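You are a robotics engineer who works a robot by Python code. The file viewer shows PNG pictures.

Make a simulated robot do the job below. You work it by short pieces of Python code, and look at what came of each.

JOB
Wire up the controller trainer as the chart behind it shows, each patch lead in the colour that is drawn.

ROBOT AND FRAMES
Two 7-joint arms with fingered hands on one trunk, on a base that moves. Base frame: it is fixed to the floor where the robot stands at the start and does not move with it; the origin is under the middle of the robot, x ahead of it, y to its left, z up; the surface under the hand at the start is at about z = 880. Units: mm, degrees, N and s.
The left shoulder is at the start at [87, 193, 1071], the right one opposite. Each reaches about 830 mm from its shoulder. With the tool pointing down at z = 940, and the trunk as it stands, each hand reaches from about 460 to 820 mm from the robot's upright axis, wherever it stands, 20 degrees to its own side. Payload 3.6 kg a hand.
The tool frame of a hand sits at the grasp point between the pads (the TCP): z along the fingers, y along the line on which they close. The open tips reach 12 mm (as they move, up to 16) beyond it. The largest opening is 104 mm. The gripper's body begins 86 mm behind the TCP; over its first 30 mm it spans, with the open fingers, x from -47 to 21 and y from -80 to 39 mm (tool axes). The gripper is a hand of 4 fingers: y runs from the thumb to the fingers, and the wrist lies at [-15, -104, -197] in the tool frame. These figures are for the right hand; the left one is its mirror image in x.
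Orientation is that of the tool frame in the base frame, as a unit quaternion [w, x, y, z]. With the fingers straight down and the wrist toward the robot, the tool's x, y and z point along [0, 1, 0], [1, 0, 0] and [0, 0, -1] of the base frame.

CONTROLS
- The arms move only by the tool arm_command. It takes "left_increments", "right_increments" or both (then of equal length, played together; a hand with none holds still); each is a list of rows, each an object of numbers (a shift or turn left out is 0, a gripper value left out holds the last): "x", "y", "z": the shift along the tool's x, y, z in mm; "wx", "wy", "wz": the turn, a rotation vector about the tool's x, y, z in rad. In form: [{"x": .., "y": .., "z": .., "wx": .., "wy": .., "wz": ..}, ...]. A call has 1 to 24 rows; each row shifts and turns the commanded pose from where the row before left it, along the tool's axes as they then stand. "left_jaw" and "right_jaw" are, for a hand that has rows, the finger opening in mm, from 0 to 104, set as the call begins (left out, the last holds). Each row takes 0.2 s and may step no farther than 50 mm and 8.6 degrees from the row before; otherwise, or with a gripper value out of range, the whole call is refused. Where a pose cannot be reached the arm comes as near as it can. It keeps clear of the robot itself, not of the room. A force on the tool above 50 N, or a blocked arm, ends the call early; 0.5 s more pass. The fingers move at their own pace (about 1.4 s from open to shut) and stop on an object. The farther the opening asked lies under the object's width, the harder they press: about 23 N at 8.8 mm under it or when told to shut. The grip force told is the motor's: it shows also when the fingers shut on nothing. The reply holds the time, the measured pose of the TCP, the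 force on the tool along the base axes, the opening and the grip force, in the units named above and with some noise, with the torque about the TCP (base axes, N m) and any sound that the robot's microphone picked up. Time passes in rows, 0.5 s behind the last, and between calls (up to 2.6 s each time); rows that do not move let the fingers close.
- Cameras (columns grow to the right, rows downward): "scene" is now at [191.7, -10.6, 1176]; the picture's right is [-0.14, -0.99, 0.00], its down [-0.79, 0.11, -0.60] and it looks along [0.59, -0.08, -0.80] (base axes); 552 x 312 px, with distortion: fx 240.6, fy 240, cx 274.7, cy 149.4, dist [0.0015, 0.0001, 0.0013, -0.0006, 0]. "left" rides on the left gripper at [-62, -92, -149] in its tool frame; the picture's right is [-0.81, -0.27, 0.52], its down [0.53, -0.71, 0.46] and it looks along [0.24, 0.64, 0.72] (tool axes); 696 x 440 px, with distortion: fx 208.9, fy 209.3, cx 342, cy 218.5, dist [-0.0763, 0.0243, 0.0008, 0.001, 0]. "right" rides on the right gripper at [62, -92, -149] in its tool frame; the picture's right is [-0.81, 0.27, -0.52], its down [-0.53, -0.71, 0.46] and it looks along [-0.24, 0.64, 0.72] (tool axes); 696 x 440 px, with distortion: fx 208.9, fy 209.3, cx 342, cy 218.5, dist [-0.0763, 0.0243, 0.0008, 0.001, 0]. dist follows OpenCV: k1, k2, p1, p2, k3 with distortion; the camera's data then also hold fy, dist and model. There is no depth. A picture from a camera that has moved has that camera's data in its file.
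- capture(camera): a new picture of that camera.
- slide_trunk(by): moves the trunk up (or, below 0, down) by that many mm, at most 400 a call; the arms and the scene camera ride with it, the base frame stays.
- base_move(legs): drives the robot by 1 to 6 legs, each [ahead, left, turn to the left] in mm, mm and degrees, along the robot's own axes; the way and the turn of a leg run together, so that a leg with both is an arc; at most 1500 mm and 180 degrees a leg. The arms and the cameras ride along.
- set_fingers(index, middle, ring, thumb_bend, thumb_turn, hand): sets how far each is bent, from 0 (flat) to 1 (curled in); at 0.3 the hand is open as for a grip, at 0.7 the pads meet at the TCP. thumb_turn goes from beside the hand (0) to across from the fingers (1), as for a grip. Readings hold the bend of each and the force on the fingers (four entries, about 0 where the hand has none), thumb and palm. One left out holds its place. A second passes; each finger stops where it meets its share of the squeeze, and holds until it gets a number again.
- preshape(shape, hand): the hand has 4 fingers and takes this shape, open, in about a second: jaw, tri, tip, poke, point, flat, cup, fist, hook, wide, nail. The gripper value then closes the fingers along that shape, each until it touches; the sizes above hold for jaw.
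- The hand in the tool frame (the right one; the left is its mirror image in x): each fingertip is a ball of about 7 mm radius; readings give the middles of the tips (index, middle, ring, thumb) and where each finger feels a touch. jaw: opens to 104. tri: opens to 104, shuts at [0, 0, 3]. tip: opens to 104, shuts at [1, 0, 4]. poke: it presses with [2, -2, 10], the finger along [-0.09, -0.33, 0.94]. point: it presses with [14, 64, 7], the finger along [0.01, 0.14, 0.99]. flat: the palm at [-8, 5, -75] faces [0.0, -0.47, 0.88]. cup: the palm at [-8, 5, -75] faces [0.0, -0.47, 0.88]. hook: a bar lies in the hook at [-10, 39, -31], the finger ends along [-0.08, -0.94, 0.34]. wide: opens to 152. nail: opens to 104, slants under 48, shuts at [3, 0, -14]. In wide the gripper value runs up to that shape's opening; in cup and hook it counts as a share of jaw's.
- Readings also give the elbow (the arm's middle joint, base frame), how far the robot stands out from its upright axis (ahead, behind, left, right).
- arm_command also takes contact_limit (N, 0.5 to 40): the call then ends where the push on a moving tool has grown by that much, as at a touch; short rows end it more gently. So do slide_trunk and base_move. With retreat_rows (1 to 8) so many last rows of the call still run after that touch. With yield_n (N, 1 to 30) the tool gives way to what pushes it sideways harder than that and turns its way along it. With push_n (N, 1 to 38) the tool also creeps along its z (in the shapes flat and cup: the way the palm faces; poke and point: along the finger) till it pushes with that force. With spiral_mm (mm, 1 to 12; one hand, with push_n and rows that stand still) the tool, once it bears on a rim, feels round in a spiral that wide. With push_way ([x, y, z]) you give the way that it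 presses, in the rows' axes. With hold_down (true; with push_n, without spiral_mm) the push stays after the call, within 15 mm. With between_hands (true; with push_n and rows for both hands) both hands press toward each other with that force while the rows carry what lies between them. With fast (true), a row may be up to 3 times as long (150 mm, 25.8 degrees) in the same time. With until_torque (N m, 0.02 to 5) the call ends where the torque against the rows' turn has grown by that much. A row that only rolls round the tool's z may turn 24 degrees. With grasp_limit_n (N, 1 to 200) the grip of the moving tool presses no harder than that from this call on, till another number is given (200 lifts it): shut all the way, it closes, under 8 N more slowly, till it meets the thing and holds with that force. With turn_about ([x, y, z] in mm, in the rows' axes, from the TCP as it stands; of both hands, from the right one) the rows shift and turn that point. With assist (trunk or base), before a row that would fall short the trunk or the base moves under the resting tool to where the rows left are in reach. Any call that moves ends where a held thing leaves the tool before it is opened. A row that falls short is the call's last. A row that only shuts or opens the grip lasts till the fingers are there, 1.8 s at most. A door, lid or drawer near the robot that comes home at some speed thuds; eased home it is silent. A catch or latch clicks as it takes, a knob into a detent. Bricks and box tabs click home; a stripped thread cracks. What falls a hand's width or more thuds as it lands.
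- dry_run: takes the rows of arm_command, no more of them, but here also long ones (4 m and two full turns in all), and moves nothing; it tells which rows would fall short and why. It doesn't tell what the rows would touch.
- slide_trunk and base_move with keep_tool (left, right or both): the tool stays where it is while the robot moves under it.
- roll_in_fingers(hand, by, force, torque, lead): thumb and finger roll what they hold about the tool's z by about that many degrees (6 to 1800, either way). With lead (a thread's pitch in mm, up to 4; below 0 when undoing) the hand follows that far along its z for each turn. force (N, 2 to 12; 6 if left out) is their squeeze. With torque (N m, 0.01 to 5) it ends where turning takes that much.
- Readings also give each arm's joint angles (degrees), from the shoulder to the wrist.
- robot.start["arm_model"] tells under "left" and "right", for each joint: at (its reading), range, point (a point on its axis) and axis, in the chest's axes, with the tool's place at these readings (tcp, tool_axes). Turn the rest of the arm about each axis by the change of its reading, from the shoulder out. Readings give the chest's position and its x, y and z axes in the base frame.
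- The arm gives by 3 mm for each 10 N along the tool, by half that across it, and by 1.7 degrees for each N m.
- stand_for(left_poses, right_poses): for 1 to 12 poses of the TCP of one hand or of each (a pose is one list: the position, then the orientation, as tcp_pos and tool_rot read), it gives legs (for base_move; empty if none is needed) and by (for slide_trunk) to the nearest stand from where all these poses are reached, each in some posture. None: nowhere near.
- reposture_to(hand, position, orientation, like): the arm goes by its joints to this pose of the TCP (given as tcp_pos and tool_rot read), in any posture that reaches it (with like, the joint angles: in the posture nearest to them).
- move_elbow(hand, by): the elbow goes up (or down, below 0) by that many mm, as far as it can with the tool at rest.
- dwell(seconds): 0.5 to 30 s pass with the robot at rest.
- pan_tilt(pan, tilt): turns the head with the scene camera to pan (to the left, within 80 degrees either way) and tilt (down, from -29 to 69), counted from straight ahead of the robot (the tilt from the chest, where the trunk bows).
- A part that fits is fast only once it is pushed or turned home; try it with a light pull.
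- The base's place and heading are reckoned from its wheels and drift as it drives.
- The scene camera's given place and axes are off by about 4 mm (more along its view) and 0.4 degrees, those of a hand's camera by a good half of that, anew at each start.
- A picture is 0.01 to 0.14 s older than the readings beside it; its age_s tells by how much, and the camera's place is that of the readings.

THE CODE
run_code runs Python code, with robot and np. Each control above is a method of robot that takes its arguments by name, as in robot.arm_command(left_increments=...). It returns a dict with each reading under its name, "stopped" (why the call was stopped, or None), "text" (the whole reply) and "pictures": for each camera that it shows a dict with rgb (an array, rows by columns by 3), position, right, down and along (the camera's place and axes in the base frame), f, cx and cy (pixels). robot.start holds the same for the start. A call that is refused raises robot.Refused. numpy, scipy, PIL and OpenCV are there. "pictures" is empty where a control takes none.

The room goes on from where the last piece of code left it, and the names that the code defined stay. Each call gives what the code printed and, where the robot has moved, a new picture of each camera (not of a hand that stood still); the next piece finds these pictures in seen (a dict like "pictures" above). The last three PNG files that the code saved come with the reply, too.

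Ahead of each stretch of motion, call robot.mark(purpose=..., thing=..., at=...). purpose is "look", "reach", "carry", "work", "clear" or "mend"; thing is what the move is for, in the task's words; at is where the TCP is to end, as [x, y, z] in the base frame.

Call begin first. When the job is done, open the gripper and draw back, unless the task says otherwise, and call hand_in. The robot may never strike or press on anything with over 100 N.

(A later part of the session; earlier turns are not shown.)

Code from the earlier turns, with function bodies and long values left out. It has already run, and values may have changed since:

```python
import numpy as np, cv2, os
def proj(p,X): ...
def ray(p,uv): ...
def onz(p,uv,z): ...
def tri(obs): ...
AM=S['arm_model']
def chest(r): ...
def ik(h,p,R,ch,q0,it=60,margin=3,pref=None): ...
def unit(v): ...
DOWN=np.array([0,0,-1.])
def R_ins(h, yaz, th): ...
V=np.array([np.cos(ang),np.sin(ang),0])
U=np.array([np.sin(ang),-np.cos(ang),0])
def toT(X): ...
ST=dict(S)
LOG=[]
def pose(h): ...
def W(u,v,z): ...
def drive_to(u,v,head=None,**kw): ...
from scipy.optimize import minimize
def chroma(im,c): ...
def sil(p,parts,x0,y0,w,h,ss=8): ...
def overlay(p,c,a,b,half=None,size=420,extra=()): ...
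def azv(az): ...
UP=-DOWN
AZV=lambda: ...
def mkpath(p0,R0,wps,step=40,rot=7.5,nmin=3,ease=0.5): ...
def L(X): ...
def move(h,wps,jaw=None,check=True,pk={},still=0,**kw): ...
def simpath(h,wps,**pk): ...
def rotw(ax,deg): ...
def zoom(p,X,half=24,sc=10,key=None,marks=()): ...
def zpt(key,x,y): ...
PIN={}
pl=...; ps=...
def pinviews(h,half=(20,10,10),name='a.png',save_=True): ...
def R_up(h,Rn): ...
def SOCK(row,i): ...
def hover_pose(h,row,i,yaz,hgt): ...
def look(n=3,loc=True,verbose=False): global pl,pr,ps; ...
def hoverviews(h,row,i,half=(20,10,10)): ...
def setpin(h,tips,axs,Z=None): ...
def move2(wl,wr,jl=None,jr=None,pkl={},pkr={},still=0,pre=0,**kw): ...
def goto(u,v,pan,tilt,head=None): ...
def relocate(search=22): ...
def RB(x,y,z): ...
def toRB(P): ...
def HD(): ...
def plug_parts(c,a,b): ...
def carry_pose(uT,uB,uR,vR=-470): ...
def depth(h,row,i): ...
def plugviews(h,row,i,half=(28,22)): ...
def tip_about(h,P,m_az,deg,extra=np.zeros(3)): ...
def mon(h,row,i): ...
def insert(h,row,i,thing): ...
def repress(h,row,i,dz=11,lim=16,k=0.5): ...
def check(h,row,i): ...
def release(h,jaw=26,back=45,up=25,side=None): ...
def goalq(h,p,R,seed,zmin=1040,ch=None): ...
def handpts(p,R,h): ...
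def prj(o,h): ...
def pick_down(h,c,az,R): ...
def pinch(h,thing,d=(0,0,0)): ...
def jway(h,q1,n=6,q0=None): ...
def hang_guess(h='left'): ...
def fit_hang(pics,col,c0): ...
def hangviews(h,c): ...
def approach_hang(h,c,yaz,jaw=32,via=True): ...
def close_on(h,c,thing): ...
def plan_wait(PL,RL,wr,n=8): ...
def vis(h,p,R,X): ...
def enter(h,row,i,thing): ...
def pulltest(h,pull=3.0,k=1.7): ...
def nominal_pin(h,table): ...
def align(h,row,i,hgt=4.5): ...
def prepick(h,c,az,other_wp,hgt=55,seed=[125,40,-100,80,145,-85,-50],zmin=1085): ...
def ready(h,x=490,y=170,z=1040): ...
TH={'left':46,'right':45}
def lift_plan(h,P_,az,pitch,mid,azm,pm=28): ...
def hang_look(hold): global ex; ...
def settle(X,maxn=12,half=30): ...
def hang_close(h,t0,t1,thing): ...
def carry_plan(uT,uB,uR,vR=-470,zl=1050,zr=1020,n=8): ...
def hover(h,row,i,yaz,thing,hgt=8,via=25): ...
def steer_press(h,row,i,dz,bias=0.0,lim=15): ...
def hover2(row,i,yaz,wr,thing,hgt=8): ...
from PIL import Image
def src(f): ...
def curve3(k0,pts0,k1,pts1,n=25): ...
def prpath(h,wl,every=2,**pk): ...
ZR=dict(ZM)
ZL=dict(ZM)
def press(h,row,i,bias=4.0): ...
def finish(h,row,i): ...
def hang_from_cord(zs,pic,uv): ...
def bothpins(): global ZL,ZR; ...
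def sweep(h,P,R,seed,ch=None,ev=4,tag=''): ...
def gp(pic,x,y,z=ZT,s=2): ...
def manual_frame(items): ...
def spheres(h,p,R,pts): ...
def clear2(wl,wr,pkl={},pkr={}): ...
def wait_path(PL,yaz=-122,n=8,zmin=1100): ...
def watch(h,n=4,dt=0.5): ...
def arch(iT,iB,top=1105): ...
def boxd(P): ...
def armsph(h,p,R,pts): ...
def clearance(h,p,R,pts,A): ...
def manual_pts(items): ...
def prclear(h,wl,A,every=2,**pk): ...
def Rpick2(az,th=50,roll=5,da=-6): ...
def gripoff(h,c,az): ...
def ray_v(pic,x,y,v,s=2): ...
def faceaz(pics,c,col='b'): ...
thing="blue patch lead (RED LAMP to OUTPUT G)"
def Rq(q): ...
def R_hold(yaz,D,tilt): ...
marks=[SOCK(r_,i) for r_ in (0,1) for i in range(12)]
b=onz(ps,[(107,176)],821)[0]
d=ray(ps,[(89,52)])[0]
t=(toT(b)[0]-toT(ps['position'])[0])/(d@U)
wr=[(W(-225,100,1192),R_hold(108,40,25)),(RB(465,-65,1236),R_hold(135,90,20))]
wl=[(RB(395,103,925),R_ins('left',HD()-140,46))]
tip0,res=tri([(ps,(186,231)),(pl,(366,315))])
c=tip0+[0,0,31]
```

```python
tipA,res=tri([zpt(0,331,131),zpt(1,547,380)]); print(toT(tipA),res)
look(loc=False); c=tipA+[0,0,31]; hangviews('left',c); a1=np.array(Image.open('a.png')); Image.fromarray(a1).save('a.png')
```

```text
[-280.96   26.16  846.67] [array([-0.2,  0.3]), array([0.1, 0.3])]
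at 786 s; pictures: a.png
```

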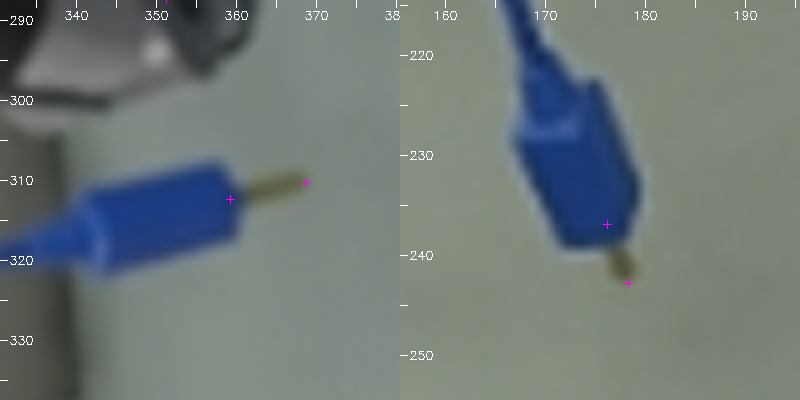

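```python
def fit_hang(pics,col,c0):
    data=[]
    for p in pics:
        P=np.vstack(plug_parts(c0,DOWN,azv(0))[:2]); uv=proj(p,P); mg=int(9*p['f']/np.linalg.norm(c0-p['position']))+2
        x0,y0=np.floor(uv.min(0)).astype(int)-mg; x1,y1=np.ceil(uv.max(0)).astype(int)+mg
        data.append((p,x0,y0,x1-x0,y1-y0,chroma(p['rgb'][y0:y1,x0:x1],col)))
    def cost(x,azb):
        parts=plug_parts(c0+x[:3],DOWN,azv(azb)); e=0
        for p,x0,y0,w,h,m in data:
            wt=1-sil(p,parts[3:],x0,y0,w,h)*0.9
            e+=(wt*(sil(p,parts[:3],x0,y0,w,h)-m)**2).sum()
        return e
    for azb in range(0,180,15):
        f=minimize(cost,np.zeros(3),args=(HD()+azb,),method='Nelder-Mead',options=dict(initial_simplex=np.vstack([np.zeros(3),np.eye(3)*1.5]),xatol=0.05,fatol=0.01))
        print(azb,'%.1f'%f.fun,f.x)
fit_hang([ps,pl],'b',c)
Image.fromarray(np.vstack([np.hstack([overlay(q,c,DOWN,azv(HD()+b_),size=300) for b_ in (0,30,60,120,150)]) for q in (ps,pl)])).save('a.png')
```

```text
0 25.2 [-0.36  0.9   1.98]
15 36.8 [-0.35  1.09  2.5 ]
30 41.0 [-0.21  1.14  2.33]
45 26.4 [-0.33  1.02  2.14]
60 25.0 [-0.24  0.99  1.71]
75 25.3 [-0.26  0.96  2.09]
90 32.7 [-0.39  1.05  2.29]
105 29.5 [-0.5   1.12  2.4 ]
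120 24.5 [-0.33  1.13  2.46]
135 24.7 [-0.35  1.08  1.96]
150 28.4 [-0.35  1.04  1.88]
165 25.4 [-0.36  0.95  1.89]
at 786 s; pictures: a.png
```

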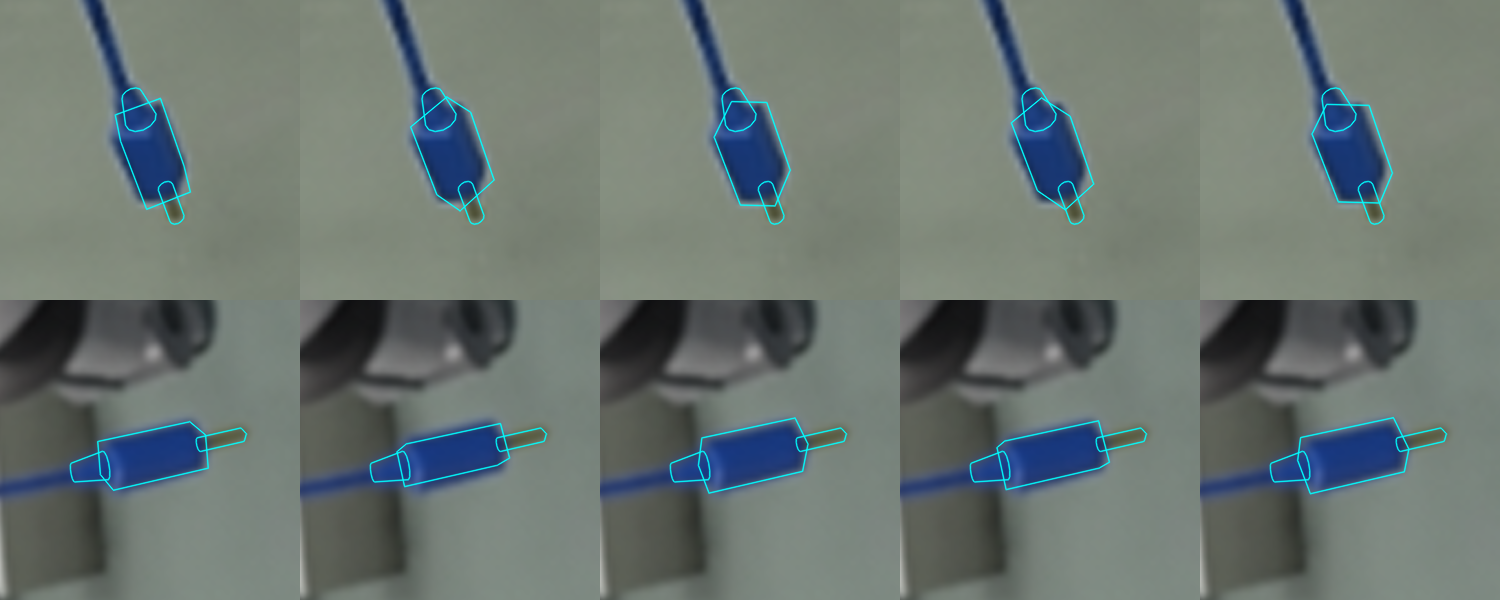

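```python
Rl=R_ins('left',HD()-189,46); e=unit(np.r_[Rl[:2,2],0])
tg=c+[0,0,1.5]-Rl@np.array([0,-1,3.5])
wl=[(tg-55*e+[0,0,8],Rl),(tg,Rl)]
for q,e_,a,pts in simpath('left',wl)[::-1][::2][::-1]: print(np.round(q),'e %.0f'%e_,'elb',toT(pts[3]).round(),'wr',toT(pts[5]).round())
robot.mark(purpose="reach", thing=thing+": second plug", at=L(tg))
r=move('left',wl,jaw=34,pk=dict(step=25),still=2)
look(loc=False); hangviews('left',c)
```

```text
[ 125.   71.  -92.  123.  138.  -55. -124.] e 0 elb [-773. -261. 1077.] wr [-566.  -58. 1069.]
[ 123.   56.  -91.  102.  144.  -70. -139.] e 0 elb [-729. -190. 1071.] wr [-542.   30. 1059.]
[ 121.   41.  -91.   82.  145.  -87. -151.] e 0 elb [-671. -135. 1064.] wr [-505.  102. 1049.]
[ 121.   26.  -92.   62.  143. -102. -164.] e 0 elb [-600.  -96. 1059.] wr [-456.  154. 1038.]
[ 120.   20.  -92.   62.  143.  -98. -161.] e 0 elb [-568.  -86. 1054.] wr [-399.  148. 1029.]
left t 788.8 stop: None | T [-285.4   25.5  881.4] F [-0.2, -0.2, -0.3] w 29.9 ff 0.0 q [ 117   20  -86   63  139 -100 -158] elbowT [-573.  -87. 1041.]
   err [-0.58  1.7  -0.2 ] deg 0.26
at 789 s; pictures: scene, left, a.png
```

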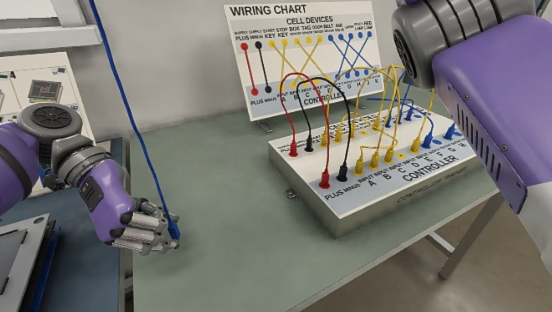

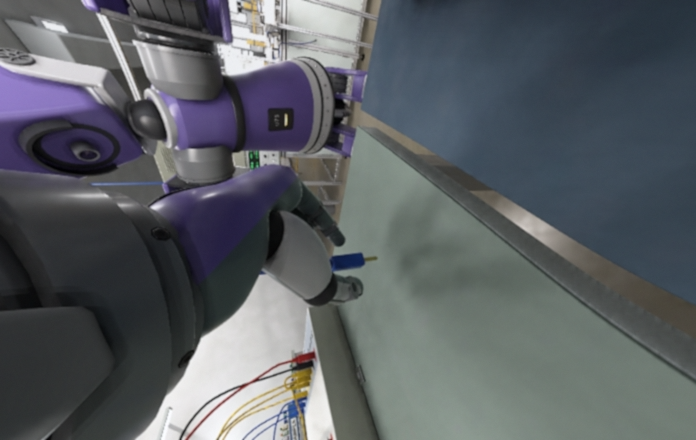

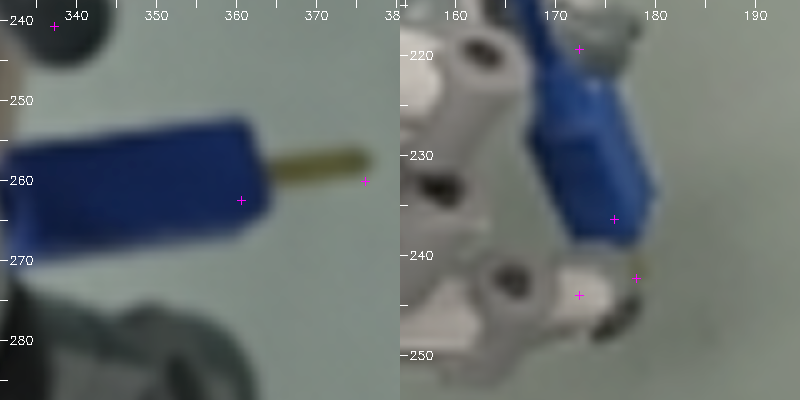

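```python
look(loc=False); hangviews('left',c)
```

```text
at 789 s; pictures: a.png
```

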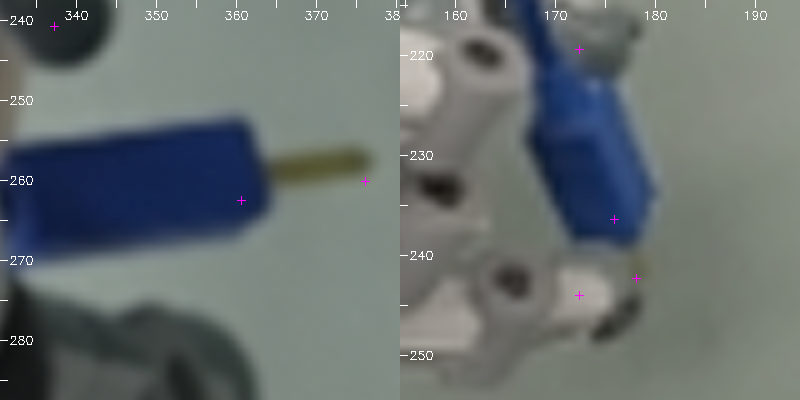

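```python
TH['left']=46
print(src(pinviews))
hang_close('left',(372,160),(642,278),thing+": second plug")
```

```text
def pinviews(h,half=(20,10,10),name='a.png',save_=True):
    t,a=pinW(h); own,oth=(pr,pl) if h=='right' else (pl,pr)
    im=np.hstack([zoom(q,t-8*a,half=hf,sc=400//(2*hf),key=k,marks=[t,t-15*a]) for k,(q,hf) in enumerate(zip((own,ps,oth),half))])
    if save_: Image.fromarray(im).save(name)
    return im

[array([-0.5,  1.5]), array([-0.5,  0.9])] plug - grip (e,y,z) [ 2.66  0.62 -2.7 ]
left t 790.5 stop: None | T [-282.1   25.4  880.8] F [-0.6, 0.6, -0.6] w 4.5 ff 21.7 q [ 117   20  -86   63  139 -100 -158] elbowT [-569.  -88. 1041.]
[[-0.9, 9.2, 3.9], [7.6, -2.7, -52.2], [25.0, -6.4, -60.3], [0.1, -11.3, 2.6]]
at 791 s; pictures: scene, left, a.png
```

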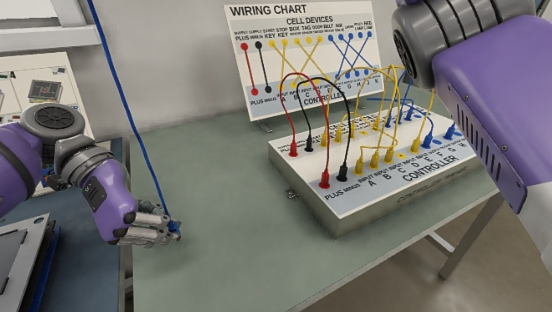

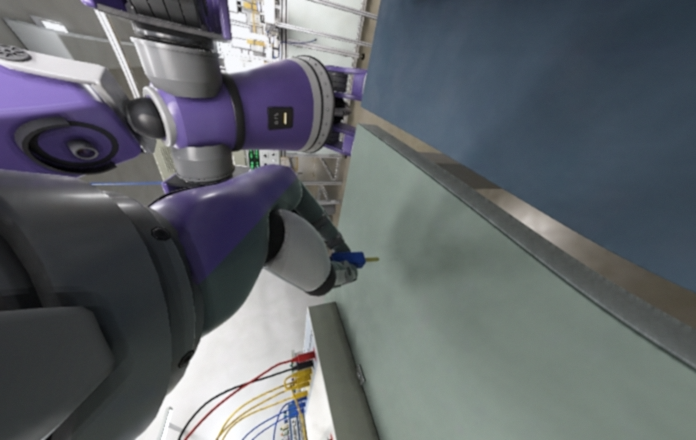

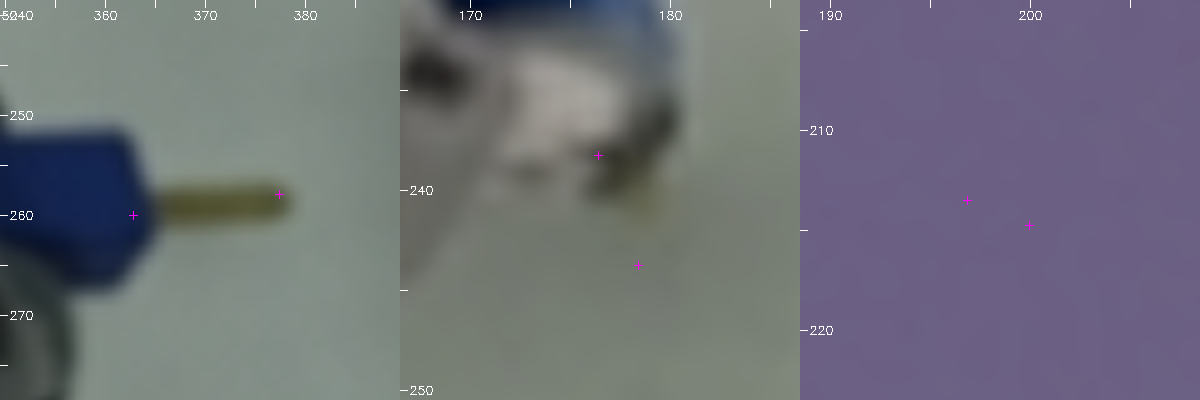

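```python
setpin('left',[(293,203),(645,235),None],[(160,208),None,None])
AA=np.vstack([arch(0,0,1105),arch(1,1,1100),arch(2,4,1090),arch(4,6,1090),arch(6,3,1085),arch(7,9,1090),arch(8,11,1080)])
wr=[(RB(530,-150,1210),R_hold(128,100,10)),(RB(592,-225,1178),R_ins('right',HD()+122,56))]
wl=[(RB(465,25,950),R_ins('left',HD()-158,46)),(RB(400,-30,1050),R_ins('left',HD()-122,46))]
prclear('right',wr,AA); print(); prclear('left',wl,AA)
for k in range(326,336):
    l=LOG[k]; x,y,hd=l['robot x, y, heading']; Rz=rotw(UP,-hd)
    f=lambda p:(Rz@(np.array(p)-[x,y,0])).round()
    print(k,l['time'],'R',f(l['right_tcp_pos']),'elb',f(l['right_elbow']),np.round(l['right_joint angles']),'L',f(l['left_tcp_pos']),l['head pan, tilt'])
```

```text
left tip T [-281.49   26.28  844.67] [array([-0.1,  0.2]), array([-0.5,  1. ])] axis uv [2.  5.4] plane res [0.2] tool (array([-24.83,  -2.58,  26.4 ]), array([-0.7 , -0.09,  0.71])) dir from grip [-0.73 -0.05  0.69]
[ 139   29  -41   85  117 -103  -78] e 0 tcp [-237.   -5. 1234.] elb [  32. -115. 1168.] wr [-106.  -40. 1412.] arch 94 box 230
[ 133   36  -38   84  115 -101  -85] e 0 tcp [-187.   33. 1221.] elb [  67. -125. 1138.] wr [ -41.  -17. 1383.] arch 88 box 202
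[126  42 -34  78 114 -97 -95] e 0 tcp [-123.   85. 1199.] elb [  96. -140. 1104.] wr [  39.   20. 1339.] arch 85 box 173
[ 122   44  -32   69  114  -96 -103] e 0 tcp [ -77.  124. 1178.] elb [ 105. -146. 1088.] wr [  94.   50. 1301.] arch 68 box 159

[ 117   20  -86   63  139 -100 -158] e 0 tcp [-284.   24.  881.] elb [-569.  -88. 1039.] wr [-398.  146. 1029.] arch 279 box 253
[ 118   32  -84   78  141  -89 -147] e 0 tcp [-307.   15.  904.] elb [-628. -110. 1046.] wr [-444.  113. 1052.] arch 297 box 274
[ 121   44  -83   96  141  -75 -133] e 0 tcp [-323.   -0.  938.] elb [-684. -146. 1061.] wr [-480.   59. 1086.] arch 304 box 288
[ 126   53  -83  111  138  -60 -115] e 0 tcp [-323.  -20.  975.] elb [-718. -178. 1083.] wr [-491.   -4. 1123.] arch 297 box 292
[138  55 -87 125 126 -44 -86] e 0 tcp [-300.  -47. 1017.] elb [-726. -194. 1122.] wr [-466.  -74. 1164.] arch 269 box 282
[153  50 -93 133 110 -35 -52] e 0 tcp [-270.  -71. 1050.] elb [-708. -195. 1178.] wr [-427. -129. 1198.] arch 242 box 274
326 713.2 R [ 466.  -67. 1234.] elb [ 345. -310. 1197.] [ 148.   26.  -50.   74.  121. -109.  -77.] L [500. -18. 876.] [-4.0, 39.9]
327 713.7 R [ 466.  -67. 1234.] elb [ 345. -310. 1197.] [ 148.   26.  -50.   74.  121. -109.  -77.] L [500. -18. 876.] [-4.0, 39.9]
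328 715.4 R [ 466.  -67. 1234.] elb [ 345. -310. 1197.] [ 148.   26.  -50.   74.  121. -109.  -77.] L [496. -17. 877.] [-4.0, 39.9]
329 718.5 R [ 592. -213. 1171.] elb [ 325. -383. 1122.] [ 133.   41.  -44.   60.  116. -101.  -99.] L [ 399.  -32. 1050.] [-4.0, 39.9]
330 723.8 R [ 596. -210. 1171.] elb [ 334. -383. 1123.] [ 133.   41.  -44.   60.  116. -101.  -99.] L [ 405.  -31. 1050.] [-4.0, 39.9]
331 726.8 R [ 606. -122.  922.] elb [ 317. -393.  988.] [ 101.   43.  -49.   86.  107.  -76. -105.] L [ 405.  -31. 1050.] [-4.0, 39.9]
332 727.6 R [ 601. -126.  918.] elb [ 303. -403.  977.] [  96.   46.  -46.   89.  109.  -72. -110.] L [ 405.  -31. 1050.] [-4.0, 39.9]
333 730.1 R [ 603. -126.  905.] elb [ 300. -405.  968.] [  95.   46.  -47.   88.  110.  -71. -111.] L [ 405.  -31. 1050.] [-4.0, 39.9]
334 732.2 R [ 602. -126.  896.] elb [ 298. -402.  964.] [  93.   46.  -46.   88.  110.  -70. -113.] L [ 403.  -30. 1050.] [-4.0, 39.9]
335 733.3 R [ 604. -126.  897.] elb [ 299. -407.  964.] [  94.   46.  -46.   88.  110.  -71. -112.] L [ 405.  -29. 1049.] [-4.0, 39.9]
at 791 s; pictures: none, as the robot has not moved
```

```python
x,y,hd=ST['robot x, y, heading']; cur=toT([x,y,0]); cp,cR=chest(ST)
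qR=simpath('right',wr)[-1][0]; qL=simpath('left',wl)[-1][0]
ABL=np.vstack([arch(7,9,1090),arch(8,11,1080)])
for uR,vR in ((290,-484),(320,-484),(350,-484)):
    sh=(uR-cur[0])*U+(vR-cur[1])*V; ch=(cp+sh,cR)
    for yaz in (115,125,135):
        R=R_ins('right',AZV()+yaz,56); q=qR.copy(); ps_=[wr[-1][0]+sh,W(540,150,1060),SOCK(1,11)+[0,0,70]-R@PIN['right'][0]+20*U,SOCK(1,11)+[0,0,-16]-R@PIN['right'][0]]
        pp,rr=mkpath(ps_[0],wr[-1][1],[(p,R) for p in ps_[1:]]); cl=[]
        for p,R_ in zip(pp,rr):
            q,e,a,pts=ik('right',p,R_,ch,q); cl.append(clearance('right',p,R_,pts,ABL))
        print('R',uR,yaz,np.round(q),'e %.0f'%e,'elb',toT(pts[3]).round(),'min clr',np.min(cl,0).round(),'end',np.round(cl[-1]))
    for yaz in (-97,-110):
        R=R_ins('left',AZV()+yaz,46); q=qL.copy(); p1=SOCK(0,8)+[0,0,-16]-R@PIN['left'][0]
        pp,rr=mkpath(wl[-1][0]+sh,wl[-1][1],[(p1+[0,0,60]-22*V,R),(p1,R)]); cl=[]
        for p,R_ in zip(pp,rr):
            q,e,a,pts=ik('left',p,R_,ch,q); cl.append(clearance('left',p,R_,pts,AA))
        print('L',uR,yaz,np.round(q),'e %.0f'%e,'elb',toT(pts[3]).round(),'min clr',np.min(cl,0).round(),'end',np.round(cl[-1]))
print(AM['left']['range'])
for k in range(336,349):
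    l=LOG[k]; x,y,hd=l['robot x, y, heading']; Rz=rotw(UP,-hd)
    f=lambda p:(Rz@(np.array(p)-[x,y,0])).round()
    print(k,l['time'],'R',f(l['right_tcp_pos']),'L',f(l['left_tcp_pos']),np.round(l['left_joint angles']))
```

```text
R 290 115 [  75.   55.  -29.   96.  110.  -62. -116.] e 0 elb [ 729. -248.  945.] min clr [22. 23.] end [22. 23.]
R 290 125 [  80.   50.  -29.   86.  114.  -75. -127.] e 0 elb [ 714. -226.  944.] min clr [35. 23.] end [35. 23.]
R 290 135 [  85.   46.  -31.   75.  116.  -87. -136.] e 0 elb [ 695. -199.  950.] min clr [41. 23.] end [42. 23.]
L 290 -97 [ 137.   32. -108.  129.   35.  -41.   14.] e 0 elb [ -45. -127. 1125.] min clr [-2. 27.] end [-2. 27.]
L 290 -110 [ 137.   36. -109.  125.   52.  -25.  -11.] e 0 elb [ -65. -138. 1124.] min clr [ 8. 27.] end [ 8. 27.]
R 320 115 [  77.   53.  -32.   98.  106.  -60. -112.] e 0 elb [ 751. -238.  941.] min clr [22. 23.] end [22. 23.]
R 320 125 [  80.   48.  -31.   89.  112.  -72. -123.] e 0 elb [ 736. -219.  939.] min clr [35. 23.] end [35. 23.]
R 320 135 [  85.   44.  -32.   78.  115.  -84. -133.] e 0 elb [ 718. -195.  944.] min clr [41. 23.] end [42. 23.]
L 320 -97 [ 137.   38. -109.  131.   37.  -39.   10.] e 0 elb [ -45. -144. 1121.] min clr [-2. 27.] end [-2. 27.]
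L 320 -110 [ 137.   42. -110.  127.   57.  -24.  -19.] e 0 elb [ -62. -157. 1121.] min clr [ 8. 27.] end [ 8. 27.]
R 350 115 [  78.   50.  -35.  101.  102.  -57. -107.] e 0 elb [ 772. -228.  937.] min clr [22. 23.] end [22. 23.]
R 350 125 [  81.   46.  -33.   92.  109.  -69. -120.] e 0 elb [ 757. -211.  935.] min clr [35. 23.] end [35. 23.]
R 350 135 [  85.   42.  -33.   81.  113.  -81. -130.] e 0 elb [ 739. -189.  939.] min clr [41. 23.] end [42. 23.]
L 350 -97 [ 137.   45. -109.  133.   39.  -36.    5.] e 0 elb [ -43. -165. 1117.] min clr [-2. 27.] end [-2. 27.]
L 350 -110 [ 138.   48. -110.  128.   65.  -23.  -30.] e 0 elb [ -57. -178. 1116.] min clr [ 8. 27.] end [ 8. 27.]
[[-66.0, 170.0], [-23.0, 147.0], [-147.0, 147.0], [2.0, 144.0], [-164.0, 164.0], [-115.0, 115.0], [-172.0, 172.0]]
336 734.0 R [ 604. -126.  898.] L [ 405.  -29. 1049.] [149.  49. -87. 131. 109. -40. -50.]
337 735.9 R [ 586. -196.  929.] L [ 405.  -30. 1049.] [149.  49. -87. 131. 109. -40. -50.]
338 737.8 R [ 635. -226.  983.] L [482. -32. 924.] [ 136.   41. -101.  132.   48.  -42.    2.]
339 738.9 R [ 635. -226.  983.] L [485. -31. 919.] [ 132.   43. -100.  133.   43.  -40.    4.]
340 740.5 R [ 635. -226.  983.] L [486. -33. 915.] [ 132.   42. -100.  132.   42.  -40.    4.]
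341 741.7 R [ 635. -226.  983.] L [484. -33. 910.] [ 130.   42. -100.  132.   40.  -40.    4.]
342 743.8 R [ 635. -228.  984.] L [484. -31. 897.] [ 127.   43. -100.  132.   36.  -40.    4.]
343 745.2 R [ 636. -228.  983.] L [485. -31. 900.] [ 129.   43. -100.  132.   39.  -39.    4.]
344 748.4 R [ 636. -228.  983.] L [432. -21. 941.] [134.  47. -95. 144.  44. -47.   8.]
345 752.9 R [ 569. -270. 1150.] L [403. 139. 998.] [ 137.   79.  -89.  125.  142.  -61. -112.]
346 760.4 R [ 566. -269. 1150.] L [402. 139. 998.] [ 137.   79.  -89.  125.  142.  -61. -112.]
347 761.6 R [ 568. -271. 1150.] L [401. 139. 998.] [ 137.   79.  -89.  125.  142.  -61. -112.]
348 764.0 R [ 654. -368.  866.] L [401. 139. 998.] [ 137.   79.  -89.  126.  142.  -60. -112.]
at 791 s; pictures: none, as the robot has not moved
```

```python
wr=[(RB(530,-150,1212),R_hold(128,100,10)),(RB(592,-225,1185),R_ins('right',HD()+122,56))]
wl=[(RB(465,25,950),R_ins('left',HD()-158,46)),(RB(400,-30,1052),R_ins('left',HD()-122,46))]
robot.mark(purpose="carry", thing=thing, at=L(wr[-1][0]))
r=move2(wl,wr)
look(loc=False)
Image.fromarray(ps['rgb']).resize((1656,936),Image.LANCZOS).save('a.png')
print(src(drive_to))
```

```text
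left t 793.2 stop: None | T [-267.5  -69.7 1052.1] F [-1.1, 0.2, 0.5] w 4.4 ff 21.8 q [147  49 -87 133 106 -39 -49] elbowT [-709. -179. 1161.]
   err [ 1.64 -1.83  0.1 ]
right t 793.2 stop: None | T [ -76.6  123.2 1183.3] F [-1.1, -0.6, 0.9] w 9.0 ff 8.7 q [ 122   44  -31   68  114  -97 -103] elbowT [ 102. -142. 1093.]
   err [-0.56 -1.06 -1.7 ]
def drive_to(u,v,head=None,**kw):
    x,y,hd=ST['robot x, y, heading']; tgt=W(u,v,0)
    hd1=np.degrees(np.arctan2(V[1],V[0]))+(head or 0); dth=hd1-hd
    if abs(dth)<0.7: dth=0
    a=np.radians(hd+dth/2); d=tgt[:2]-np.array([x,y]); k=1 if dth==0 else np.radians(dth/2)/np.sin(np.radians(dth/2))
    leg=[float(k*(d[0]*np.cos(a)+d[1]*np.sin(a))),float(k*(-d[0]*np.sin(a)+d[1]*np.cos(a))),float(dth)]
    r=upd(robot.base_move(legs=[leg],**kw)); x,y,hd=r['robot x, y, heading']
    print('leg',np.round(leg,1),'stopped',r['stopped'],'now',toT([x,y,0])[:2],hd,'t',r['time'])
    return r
at 794 s; pictures: scene, right, left, a.png
```

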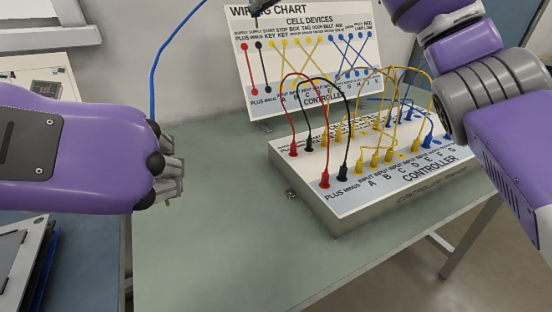

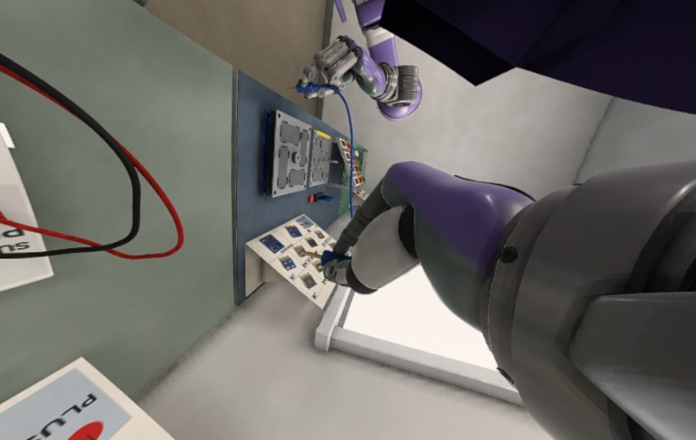

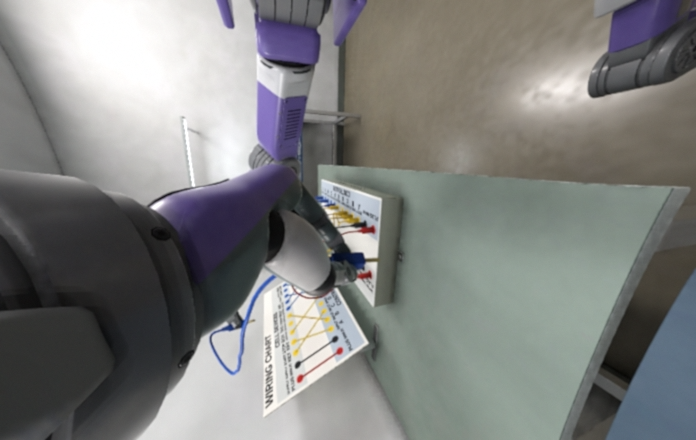

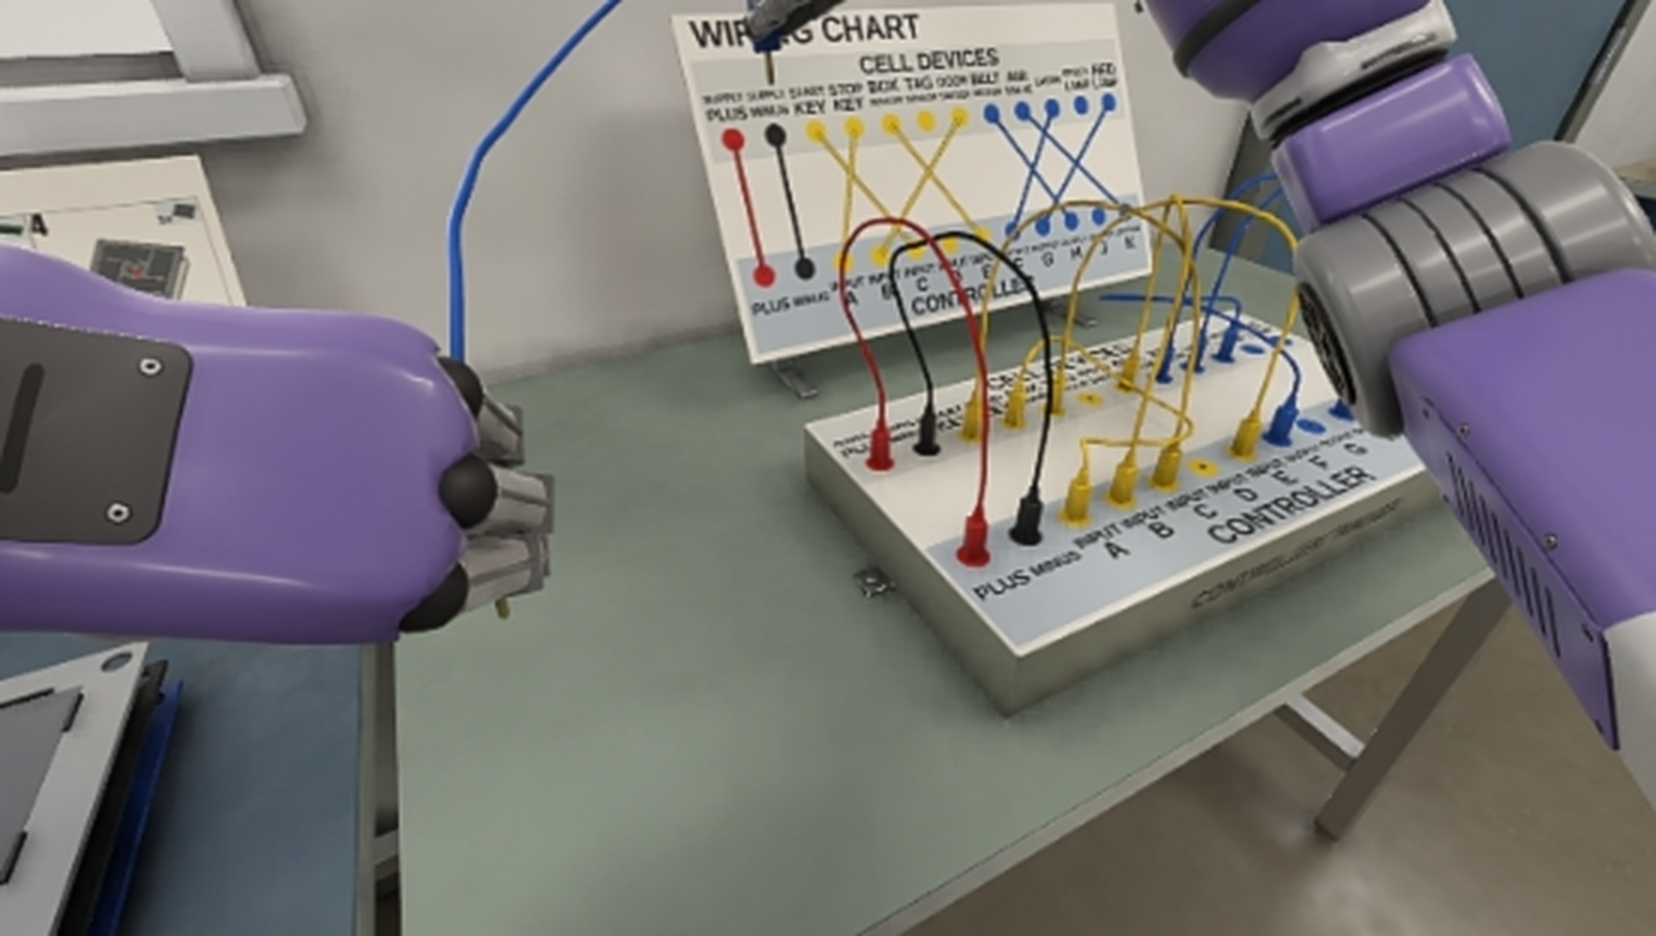

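```python
robot.mark(purpose="carry", thing=thing, at=L(pose('right')[0]+615*U))
r=goto(320,-486,-4,40)
relocate(search=22); bothpins()
Image.fromarray(ps['rgb']).resize((1656,936),Image.LANCZOS).save('b.png')
```

```text
leg [ -19.2 -614.    -0.8] stopped None now [ 306.32 -485.15] 17.6 t 799.7
sockets seen [5, 4, 5] O [445.4   -7.27 880.88] ang 17.79 robot T [ 317.33 -486.61] heading rel -0.2 L [ 346.06  -85.95 1053.89] R [ 539.39  101.79 1184.81]
at 801 s; pictures: scene, right, left, a.png, b.png
```

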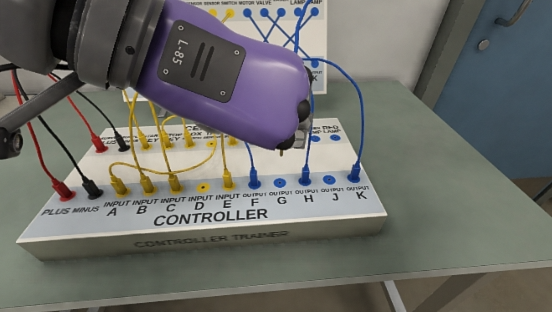

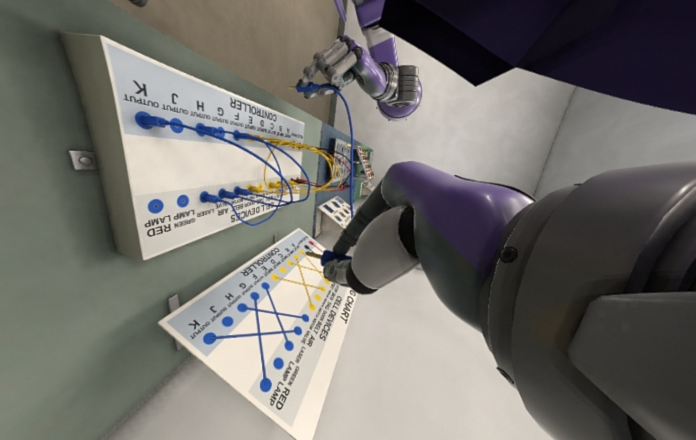

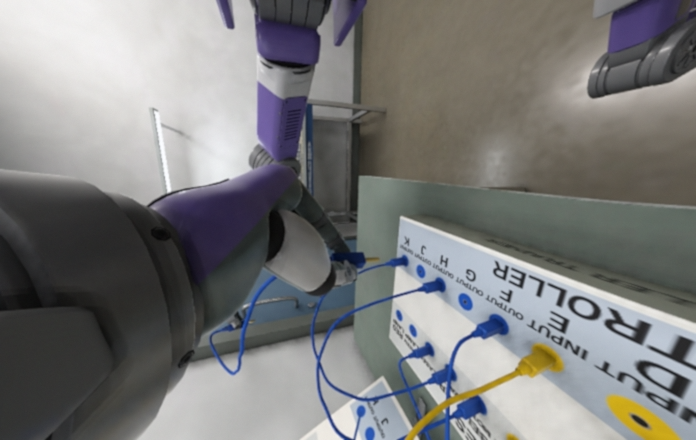

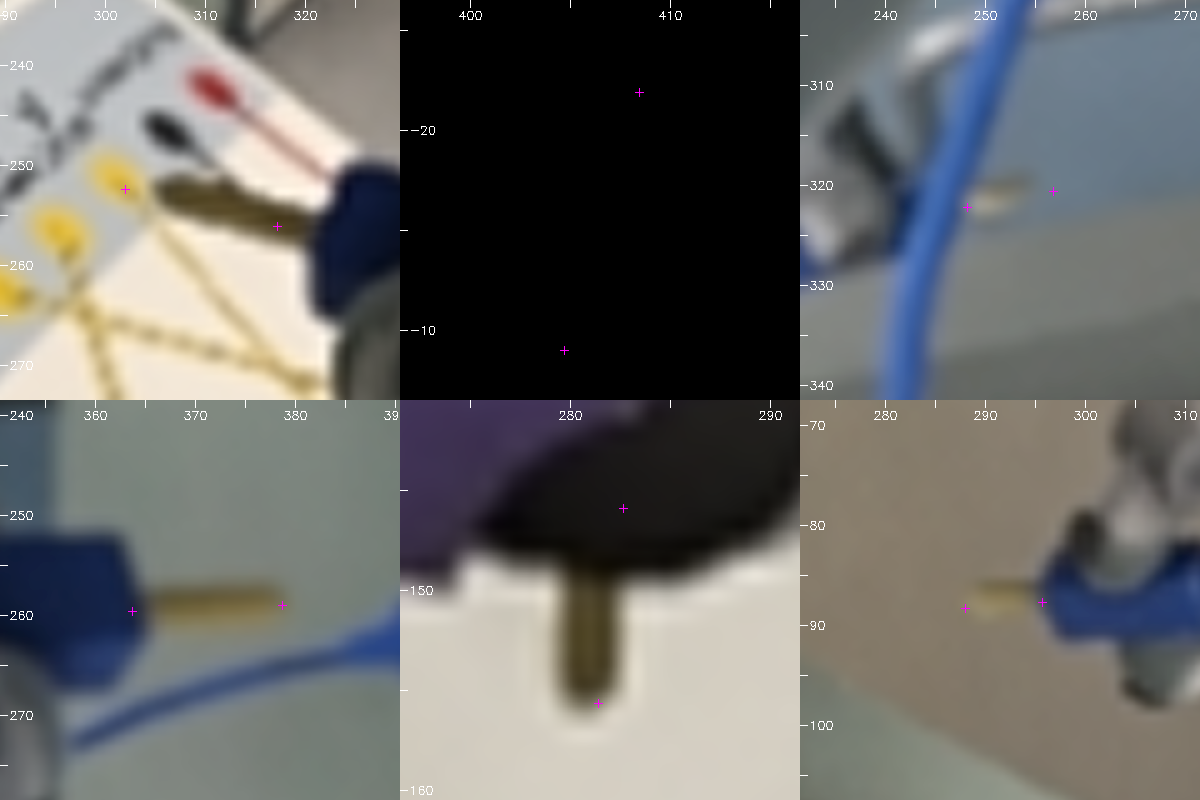

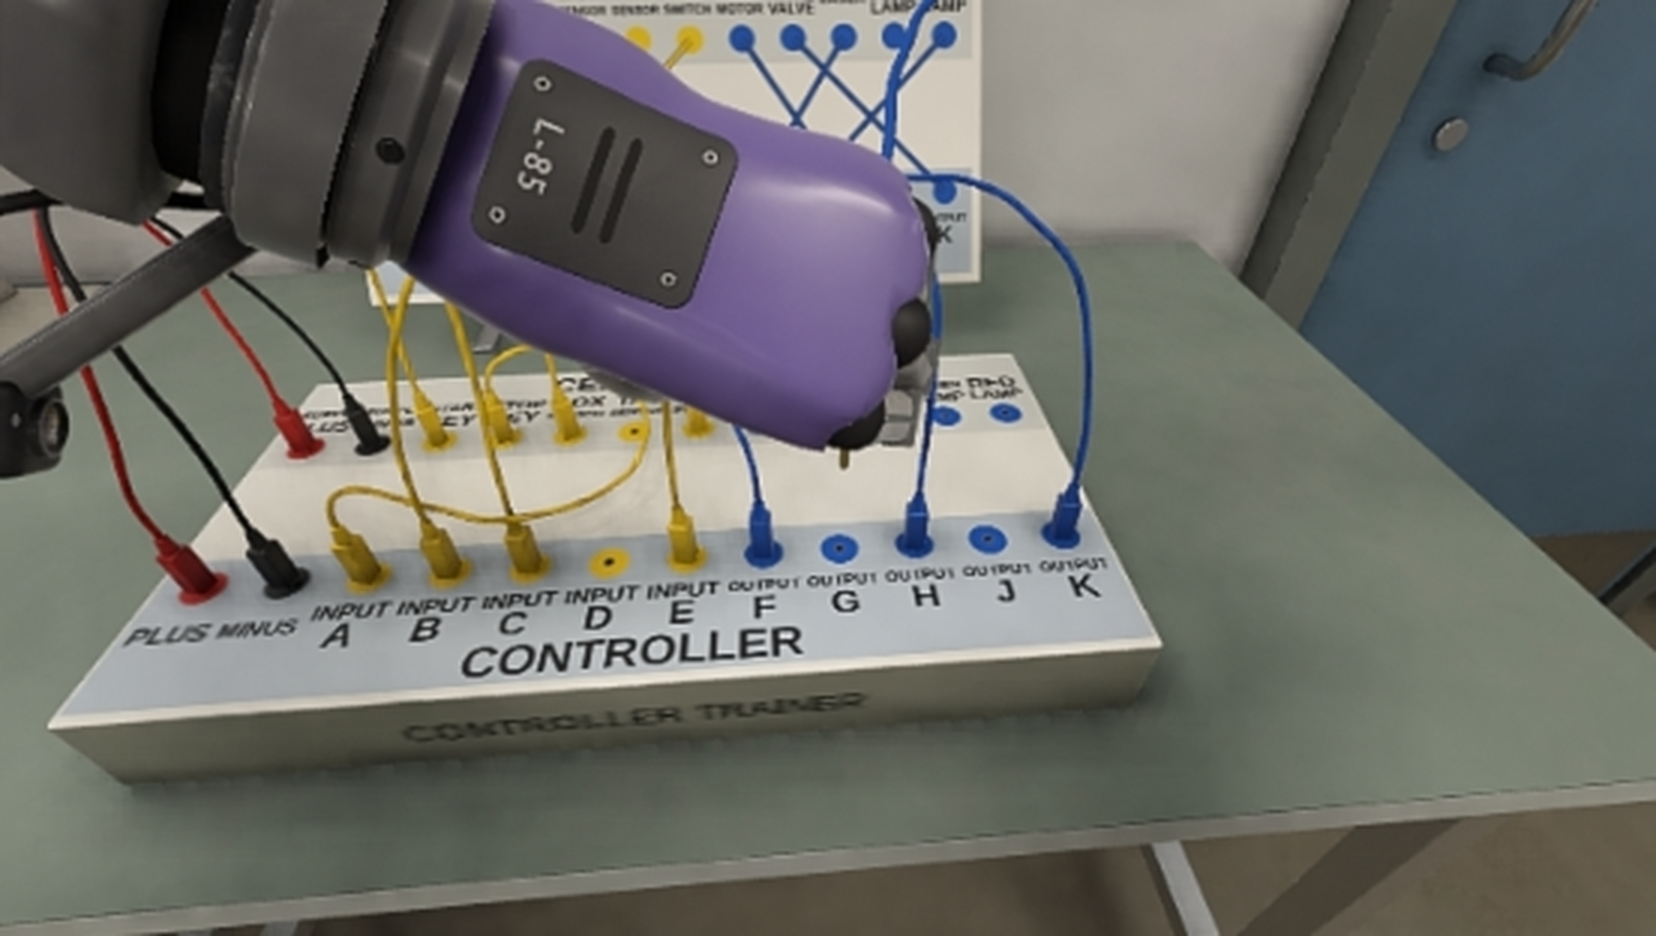

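```python
setpin('right',[(151,191),None,(1032,186)],[(305,226),None,None],Z=ZR)
setpin('left',[(286,601),(585,712),(966,602)],[(150,607),(589,570),None],Z=ZL)
hp,hR=hover_pose('right',1,11,125,8)
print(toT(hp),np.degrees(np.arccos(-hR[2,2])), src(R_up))
wr=[(W(535,140,1080),hR),(hp+[0,0,55]+14*U+6*V,hR),(hp,hR)]
prclear('right',wr,ABL)
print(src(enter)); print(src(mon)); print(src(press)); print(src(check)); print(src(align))
```

```text
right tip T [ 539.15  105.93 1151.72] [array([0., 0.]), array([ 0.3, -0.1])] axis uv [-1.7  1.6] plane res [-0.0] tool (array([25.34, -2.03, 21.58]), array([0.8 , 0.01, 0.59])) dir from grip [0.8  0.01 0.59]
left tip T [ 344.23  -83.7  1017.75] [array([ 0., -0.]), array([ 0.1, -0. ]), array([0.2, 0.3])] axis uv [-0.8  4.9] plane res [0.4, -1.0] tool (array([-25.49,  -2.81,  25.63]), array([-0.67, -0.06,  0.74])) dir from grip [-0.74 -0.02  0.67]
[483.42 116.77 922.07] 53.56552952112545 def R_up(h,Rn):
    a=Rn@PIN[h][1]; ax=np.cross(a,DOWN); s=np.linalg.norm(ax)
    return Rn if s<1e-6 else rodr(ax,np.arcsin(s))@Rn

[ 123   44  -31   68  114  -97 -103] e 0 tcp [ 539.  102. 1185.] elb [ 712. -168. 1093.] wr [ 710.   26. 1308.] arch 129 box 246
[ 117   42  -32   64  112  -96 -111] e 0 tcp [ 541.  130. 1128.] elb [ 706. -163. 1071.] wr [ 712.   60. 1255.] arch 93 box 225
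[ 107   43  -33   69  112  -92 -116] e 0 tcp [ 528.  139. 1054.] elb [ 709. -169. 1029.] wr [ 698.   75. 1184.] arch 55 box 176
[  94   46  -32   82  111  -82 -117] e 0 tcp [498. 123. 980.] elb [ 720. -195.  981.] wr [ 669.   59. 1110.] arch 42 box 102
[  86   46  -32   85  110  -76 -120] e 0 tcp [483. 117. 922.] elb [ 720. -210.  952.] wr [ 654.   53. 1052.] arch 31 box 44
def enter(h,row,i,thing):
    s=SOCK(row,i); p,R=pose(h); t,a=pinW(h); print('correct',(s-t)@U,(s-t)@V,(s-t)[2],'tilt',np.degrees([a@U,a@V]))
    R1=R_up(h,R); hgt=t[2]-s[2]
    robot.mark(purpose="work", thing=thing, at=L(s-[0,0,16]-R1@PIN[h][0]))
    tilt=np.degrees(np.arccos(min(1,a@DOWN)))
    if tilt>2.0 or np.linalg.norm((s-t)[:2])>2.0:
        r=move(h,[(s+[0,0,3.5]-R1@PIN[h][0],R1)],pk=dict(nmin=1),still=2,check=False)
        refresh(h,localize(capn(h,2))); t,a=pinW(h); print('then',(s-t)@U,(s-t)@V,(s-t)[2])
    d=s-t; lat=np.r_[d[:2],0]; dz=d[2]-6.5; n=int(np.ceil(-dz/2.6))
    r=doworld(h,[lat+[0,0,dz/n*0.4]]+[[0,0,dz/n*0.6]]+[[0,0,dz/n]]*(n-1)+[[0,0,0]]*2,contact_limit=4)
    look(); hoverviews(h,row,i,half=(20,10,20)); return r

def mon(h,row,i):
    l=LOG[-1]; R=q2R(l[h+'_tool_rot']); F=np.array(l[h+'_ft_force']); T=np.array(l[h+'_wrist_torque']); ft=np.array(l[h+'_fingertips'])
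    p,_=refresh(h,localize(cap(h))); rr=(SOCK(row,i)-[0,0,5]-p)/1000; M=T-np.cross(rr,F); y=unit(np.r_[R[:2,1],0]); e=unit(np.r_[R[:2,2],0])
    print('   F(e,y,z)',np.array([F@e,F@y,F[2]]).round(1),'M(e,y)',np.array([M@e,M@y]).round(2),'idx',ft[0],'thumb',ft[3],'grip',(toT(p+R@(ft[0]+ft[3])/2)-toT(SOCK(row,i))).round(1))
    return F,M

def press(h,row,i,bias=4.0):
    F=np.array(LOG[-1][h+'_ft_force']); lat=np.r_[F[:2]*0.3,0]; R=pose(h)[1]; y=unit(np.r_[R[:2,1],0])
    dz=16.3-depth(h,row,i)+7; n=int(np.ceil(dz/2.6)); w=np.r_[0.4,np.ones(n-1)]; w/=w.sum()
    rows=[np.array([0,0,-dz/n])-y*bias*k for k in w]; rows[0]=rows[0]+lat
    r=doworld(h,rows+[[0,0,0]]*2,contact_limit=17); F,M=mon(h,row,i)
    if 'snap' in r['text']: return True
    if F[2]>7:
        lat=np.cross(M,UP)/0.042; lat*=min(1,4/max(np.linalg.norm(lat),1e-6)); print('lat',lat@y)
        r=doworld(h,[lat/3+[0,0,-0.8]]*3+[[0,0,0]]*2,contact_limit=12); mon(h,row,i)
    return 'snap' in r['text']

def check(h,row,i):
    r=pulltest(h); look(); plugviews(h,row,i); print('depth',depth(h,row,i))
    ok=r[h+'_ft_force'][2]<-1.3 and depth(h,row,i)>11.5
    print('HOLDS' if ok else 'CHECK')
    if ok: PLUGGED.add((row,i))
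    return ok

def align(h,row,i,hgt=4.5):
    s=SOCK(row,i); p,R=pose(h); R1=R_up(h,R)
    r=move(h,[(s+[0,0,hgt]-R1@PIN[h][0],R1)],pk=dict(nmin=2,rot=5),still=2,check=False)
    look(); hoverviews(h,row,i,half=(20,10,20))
at 801 s; pictures: none, as the robot has not moved
```

```python
for k in range(330,338):
    l=LOG[k]; print(k,l['right_finger forces'][0],l['right_ft_force'],'snap' in l['text'])
robot.mark(purpose="carry", thing=thing, at=L(hp))
r=move('right',wr,pk=dict(step=32),still=2)
look(); hoverviews('right',1,11,half=(20,10,20))
```

```text
330 9.4 [0.2, 0.0, -0.1] False
331 8.8 [0.4, -0.4, -0.1] False
332 9.3 [0.1, 0.0, -0.3] False
333 21.6 [-0.3, 0.8, 2.3] False
334 24.3 [-2.3, 2.2, 11.3] True
335 22.4 [-0.9, 3.2, -1.1] False
336 22.3 [-1.5, 1.2, -3.1] False
337 0.0 [-0.3, 0.5, 0.2] False
right t 803.6 stop: None | T [483.3 118.2 921.1] F [0.6, -0.8, -0.5] w 9.0 ff 8.6 q [  85   45  -31   85  109  -77 -120] elbowT [ 716. -211.  951.]
   err [ 1.33  0.6  -0.97] deg 0.41
pin tip - socket (u,v,z) [-0.2   1.57  8.83] axis [ 0.1 -0.2]
at 804 s; pictures: scene, right, a.png
```

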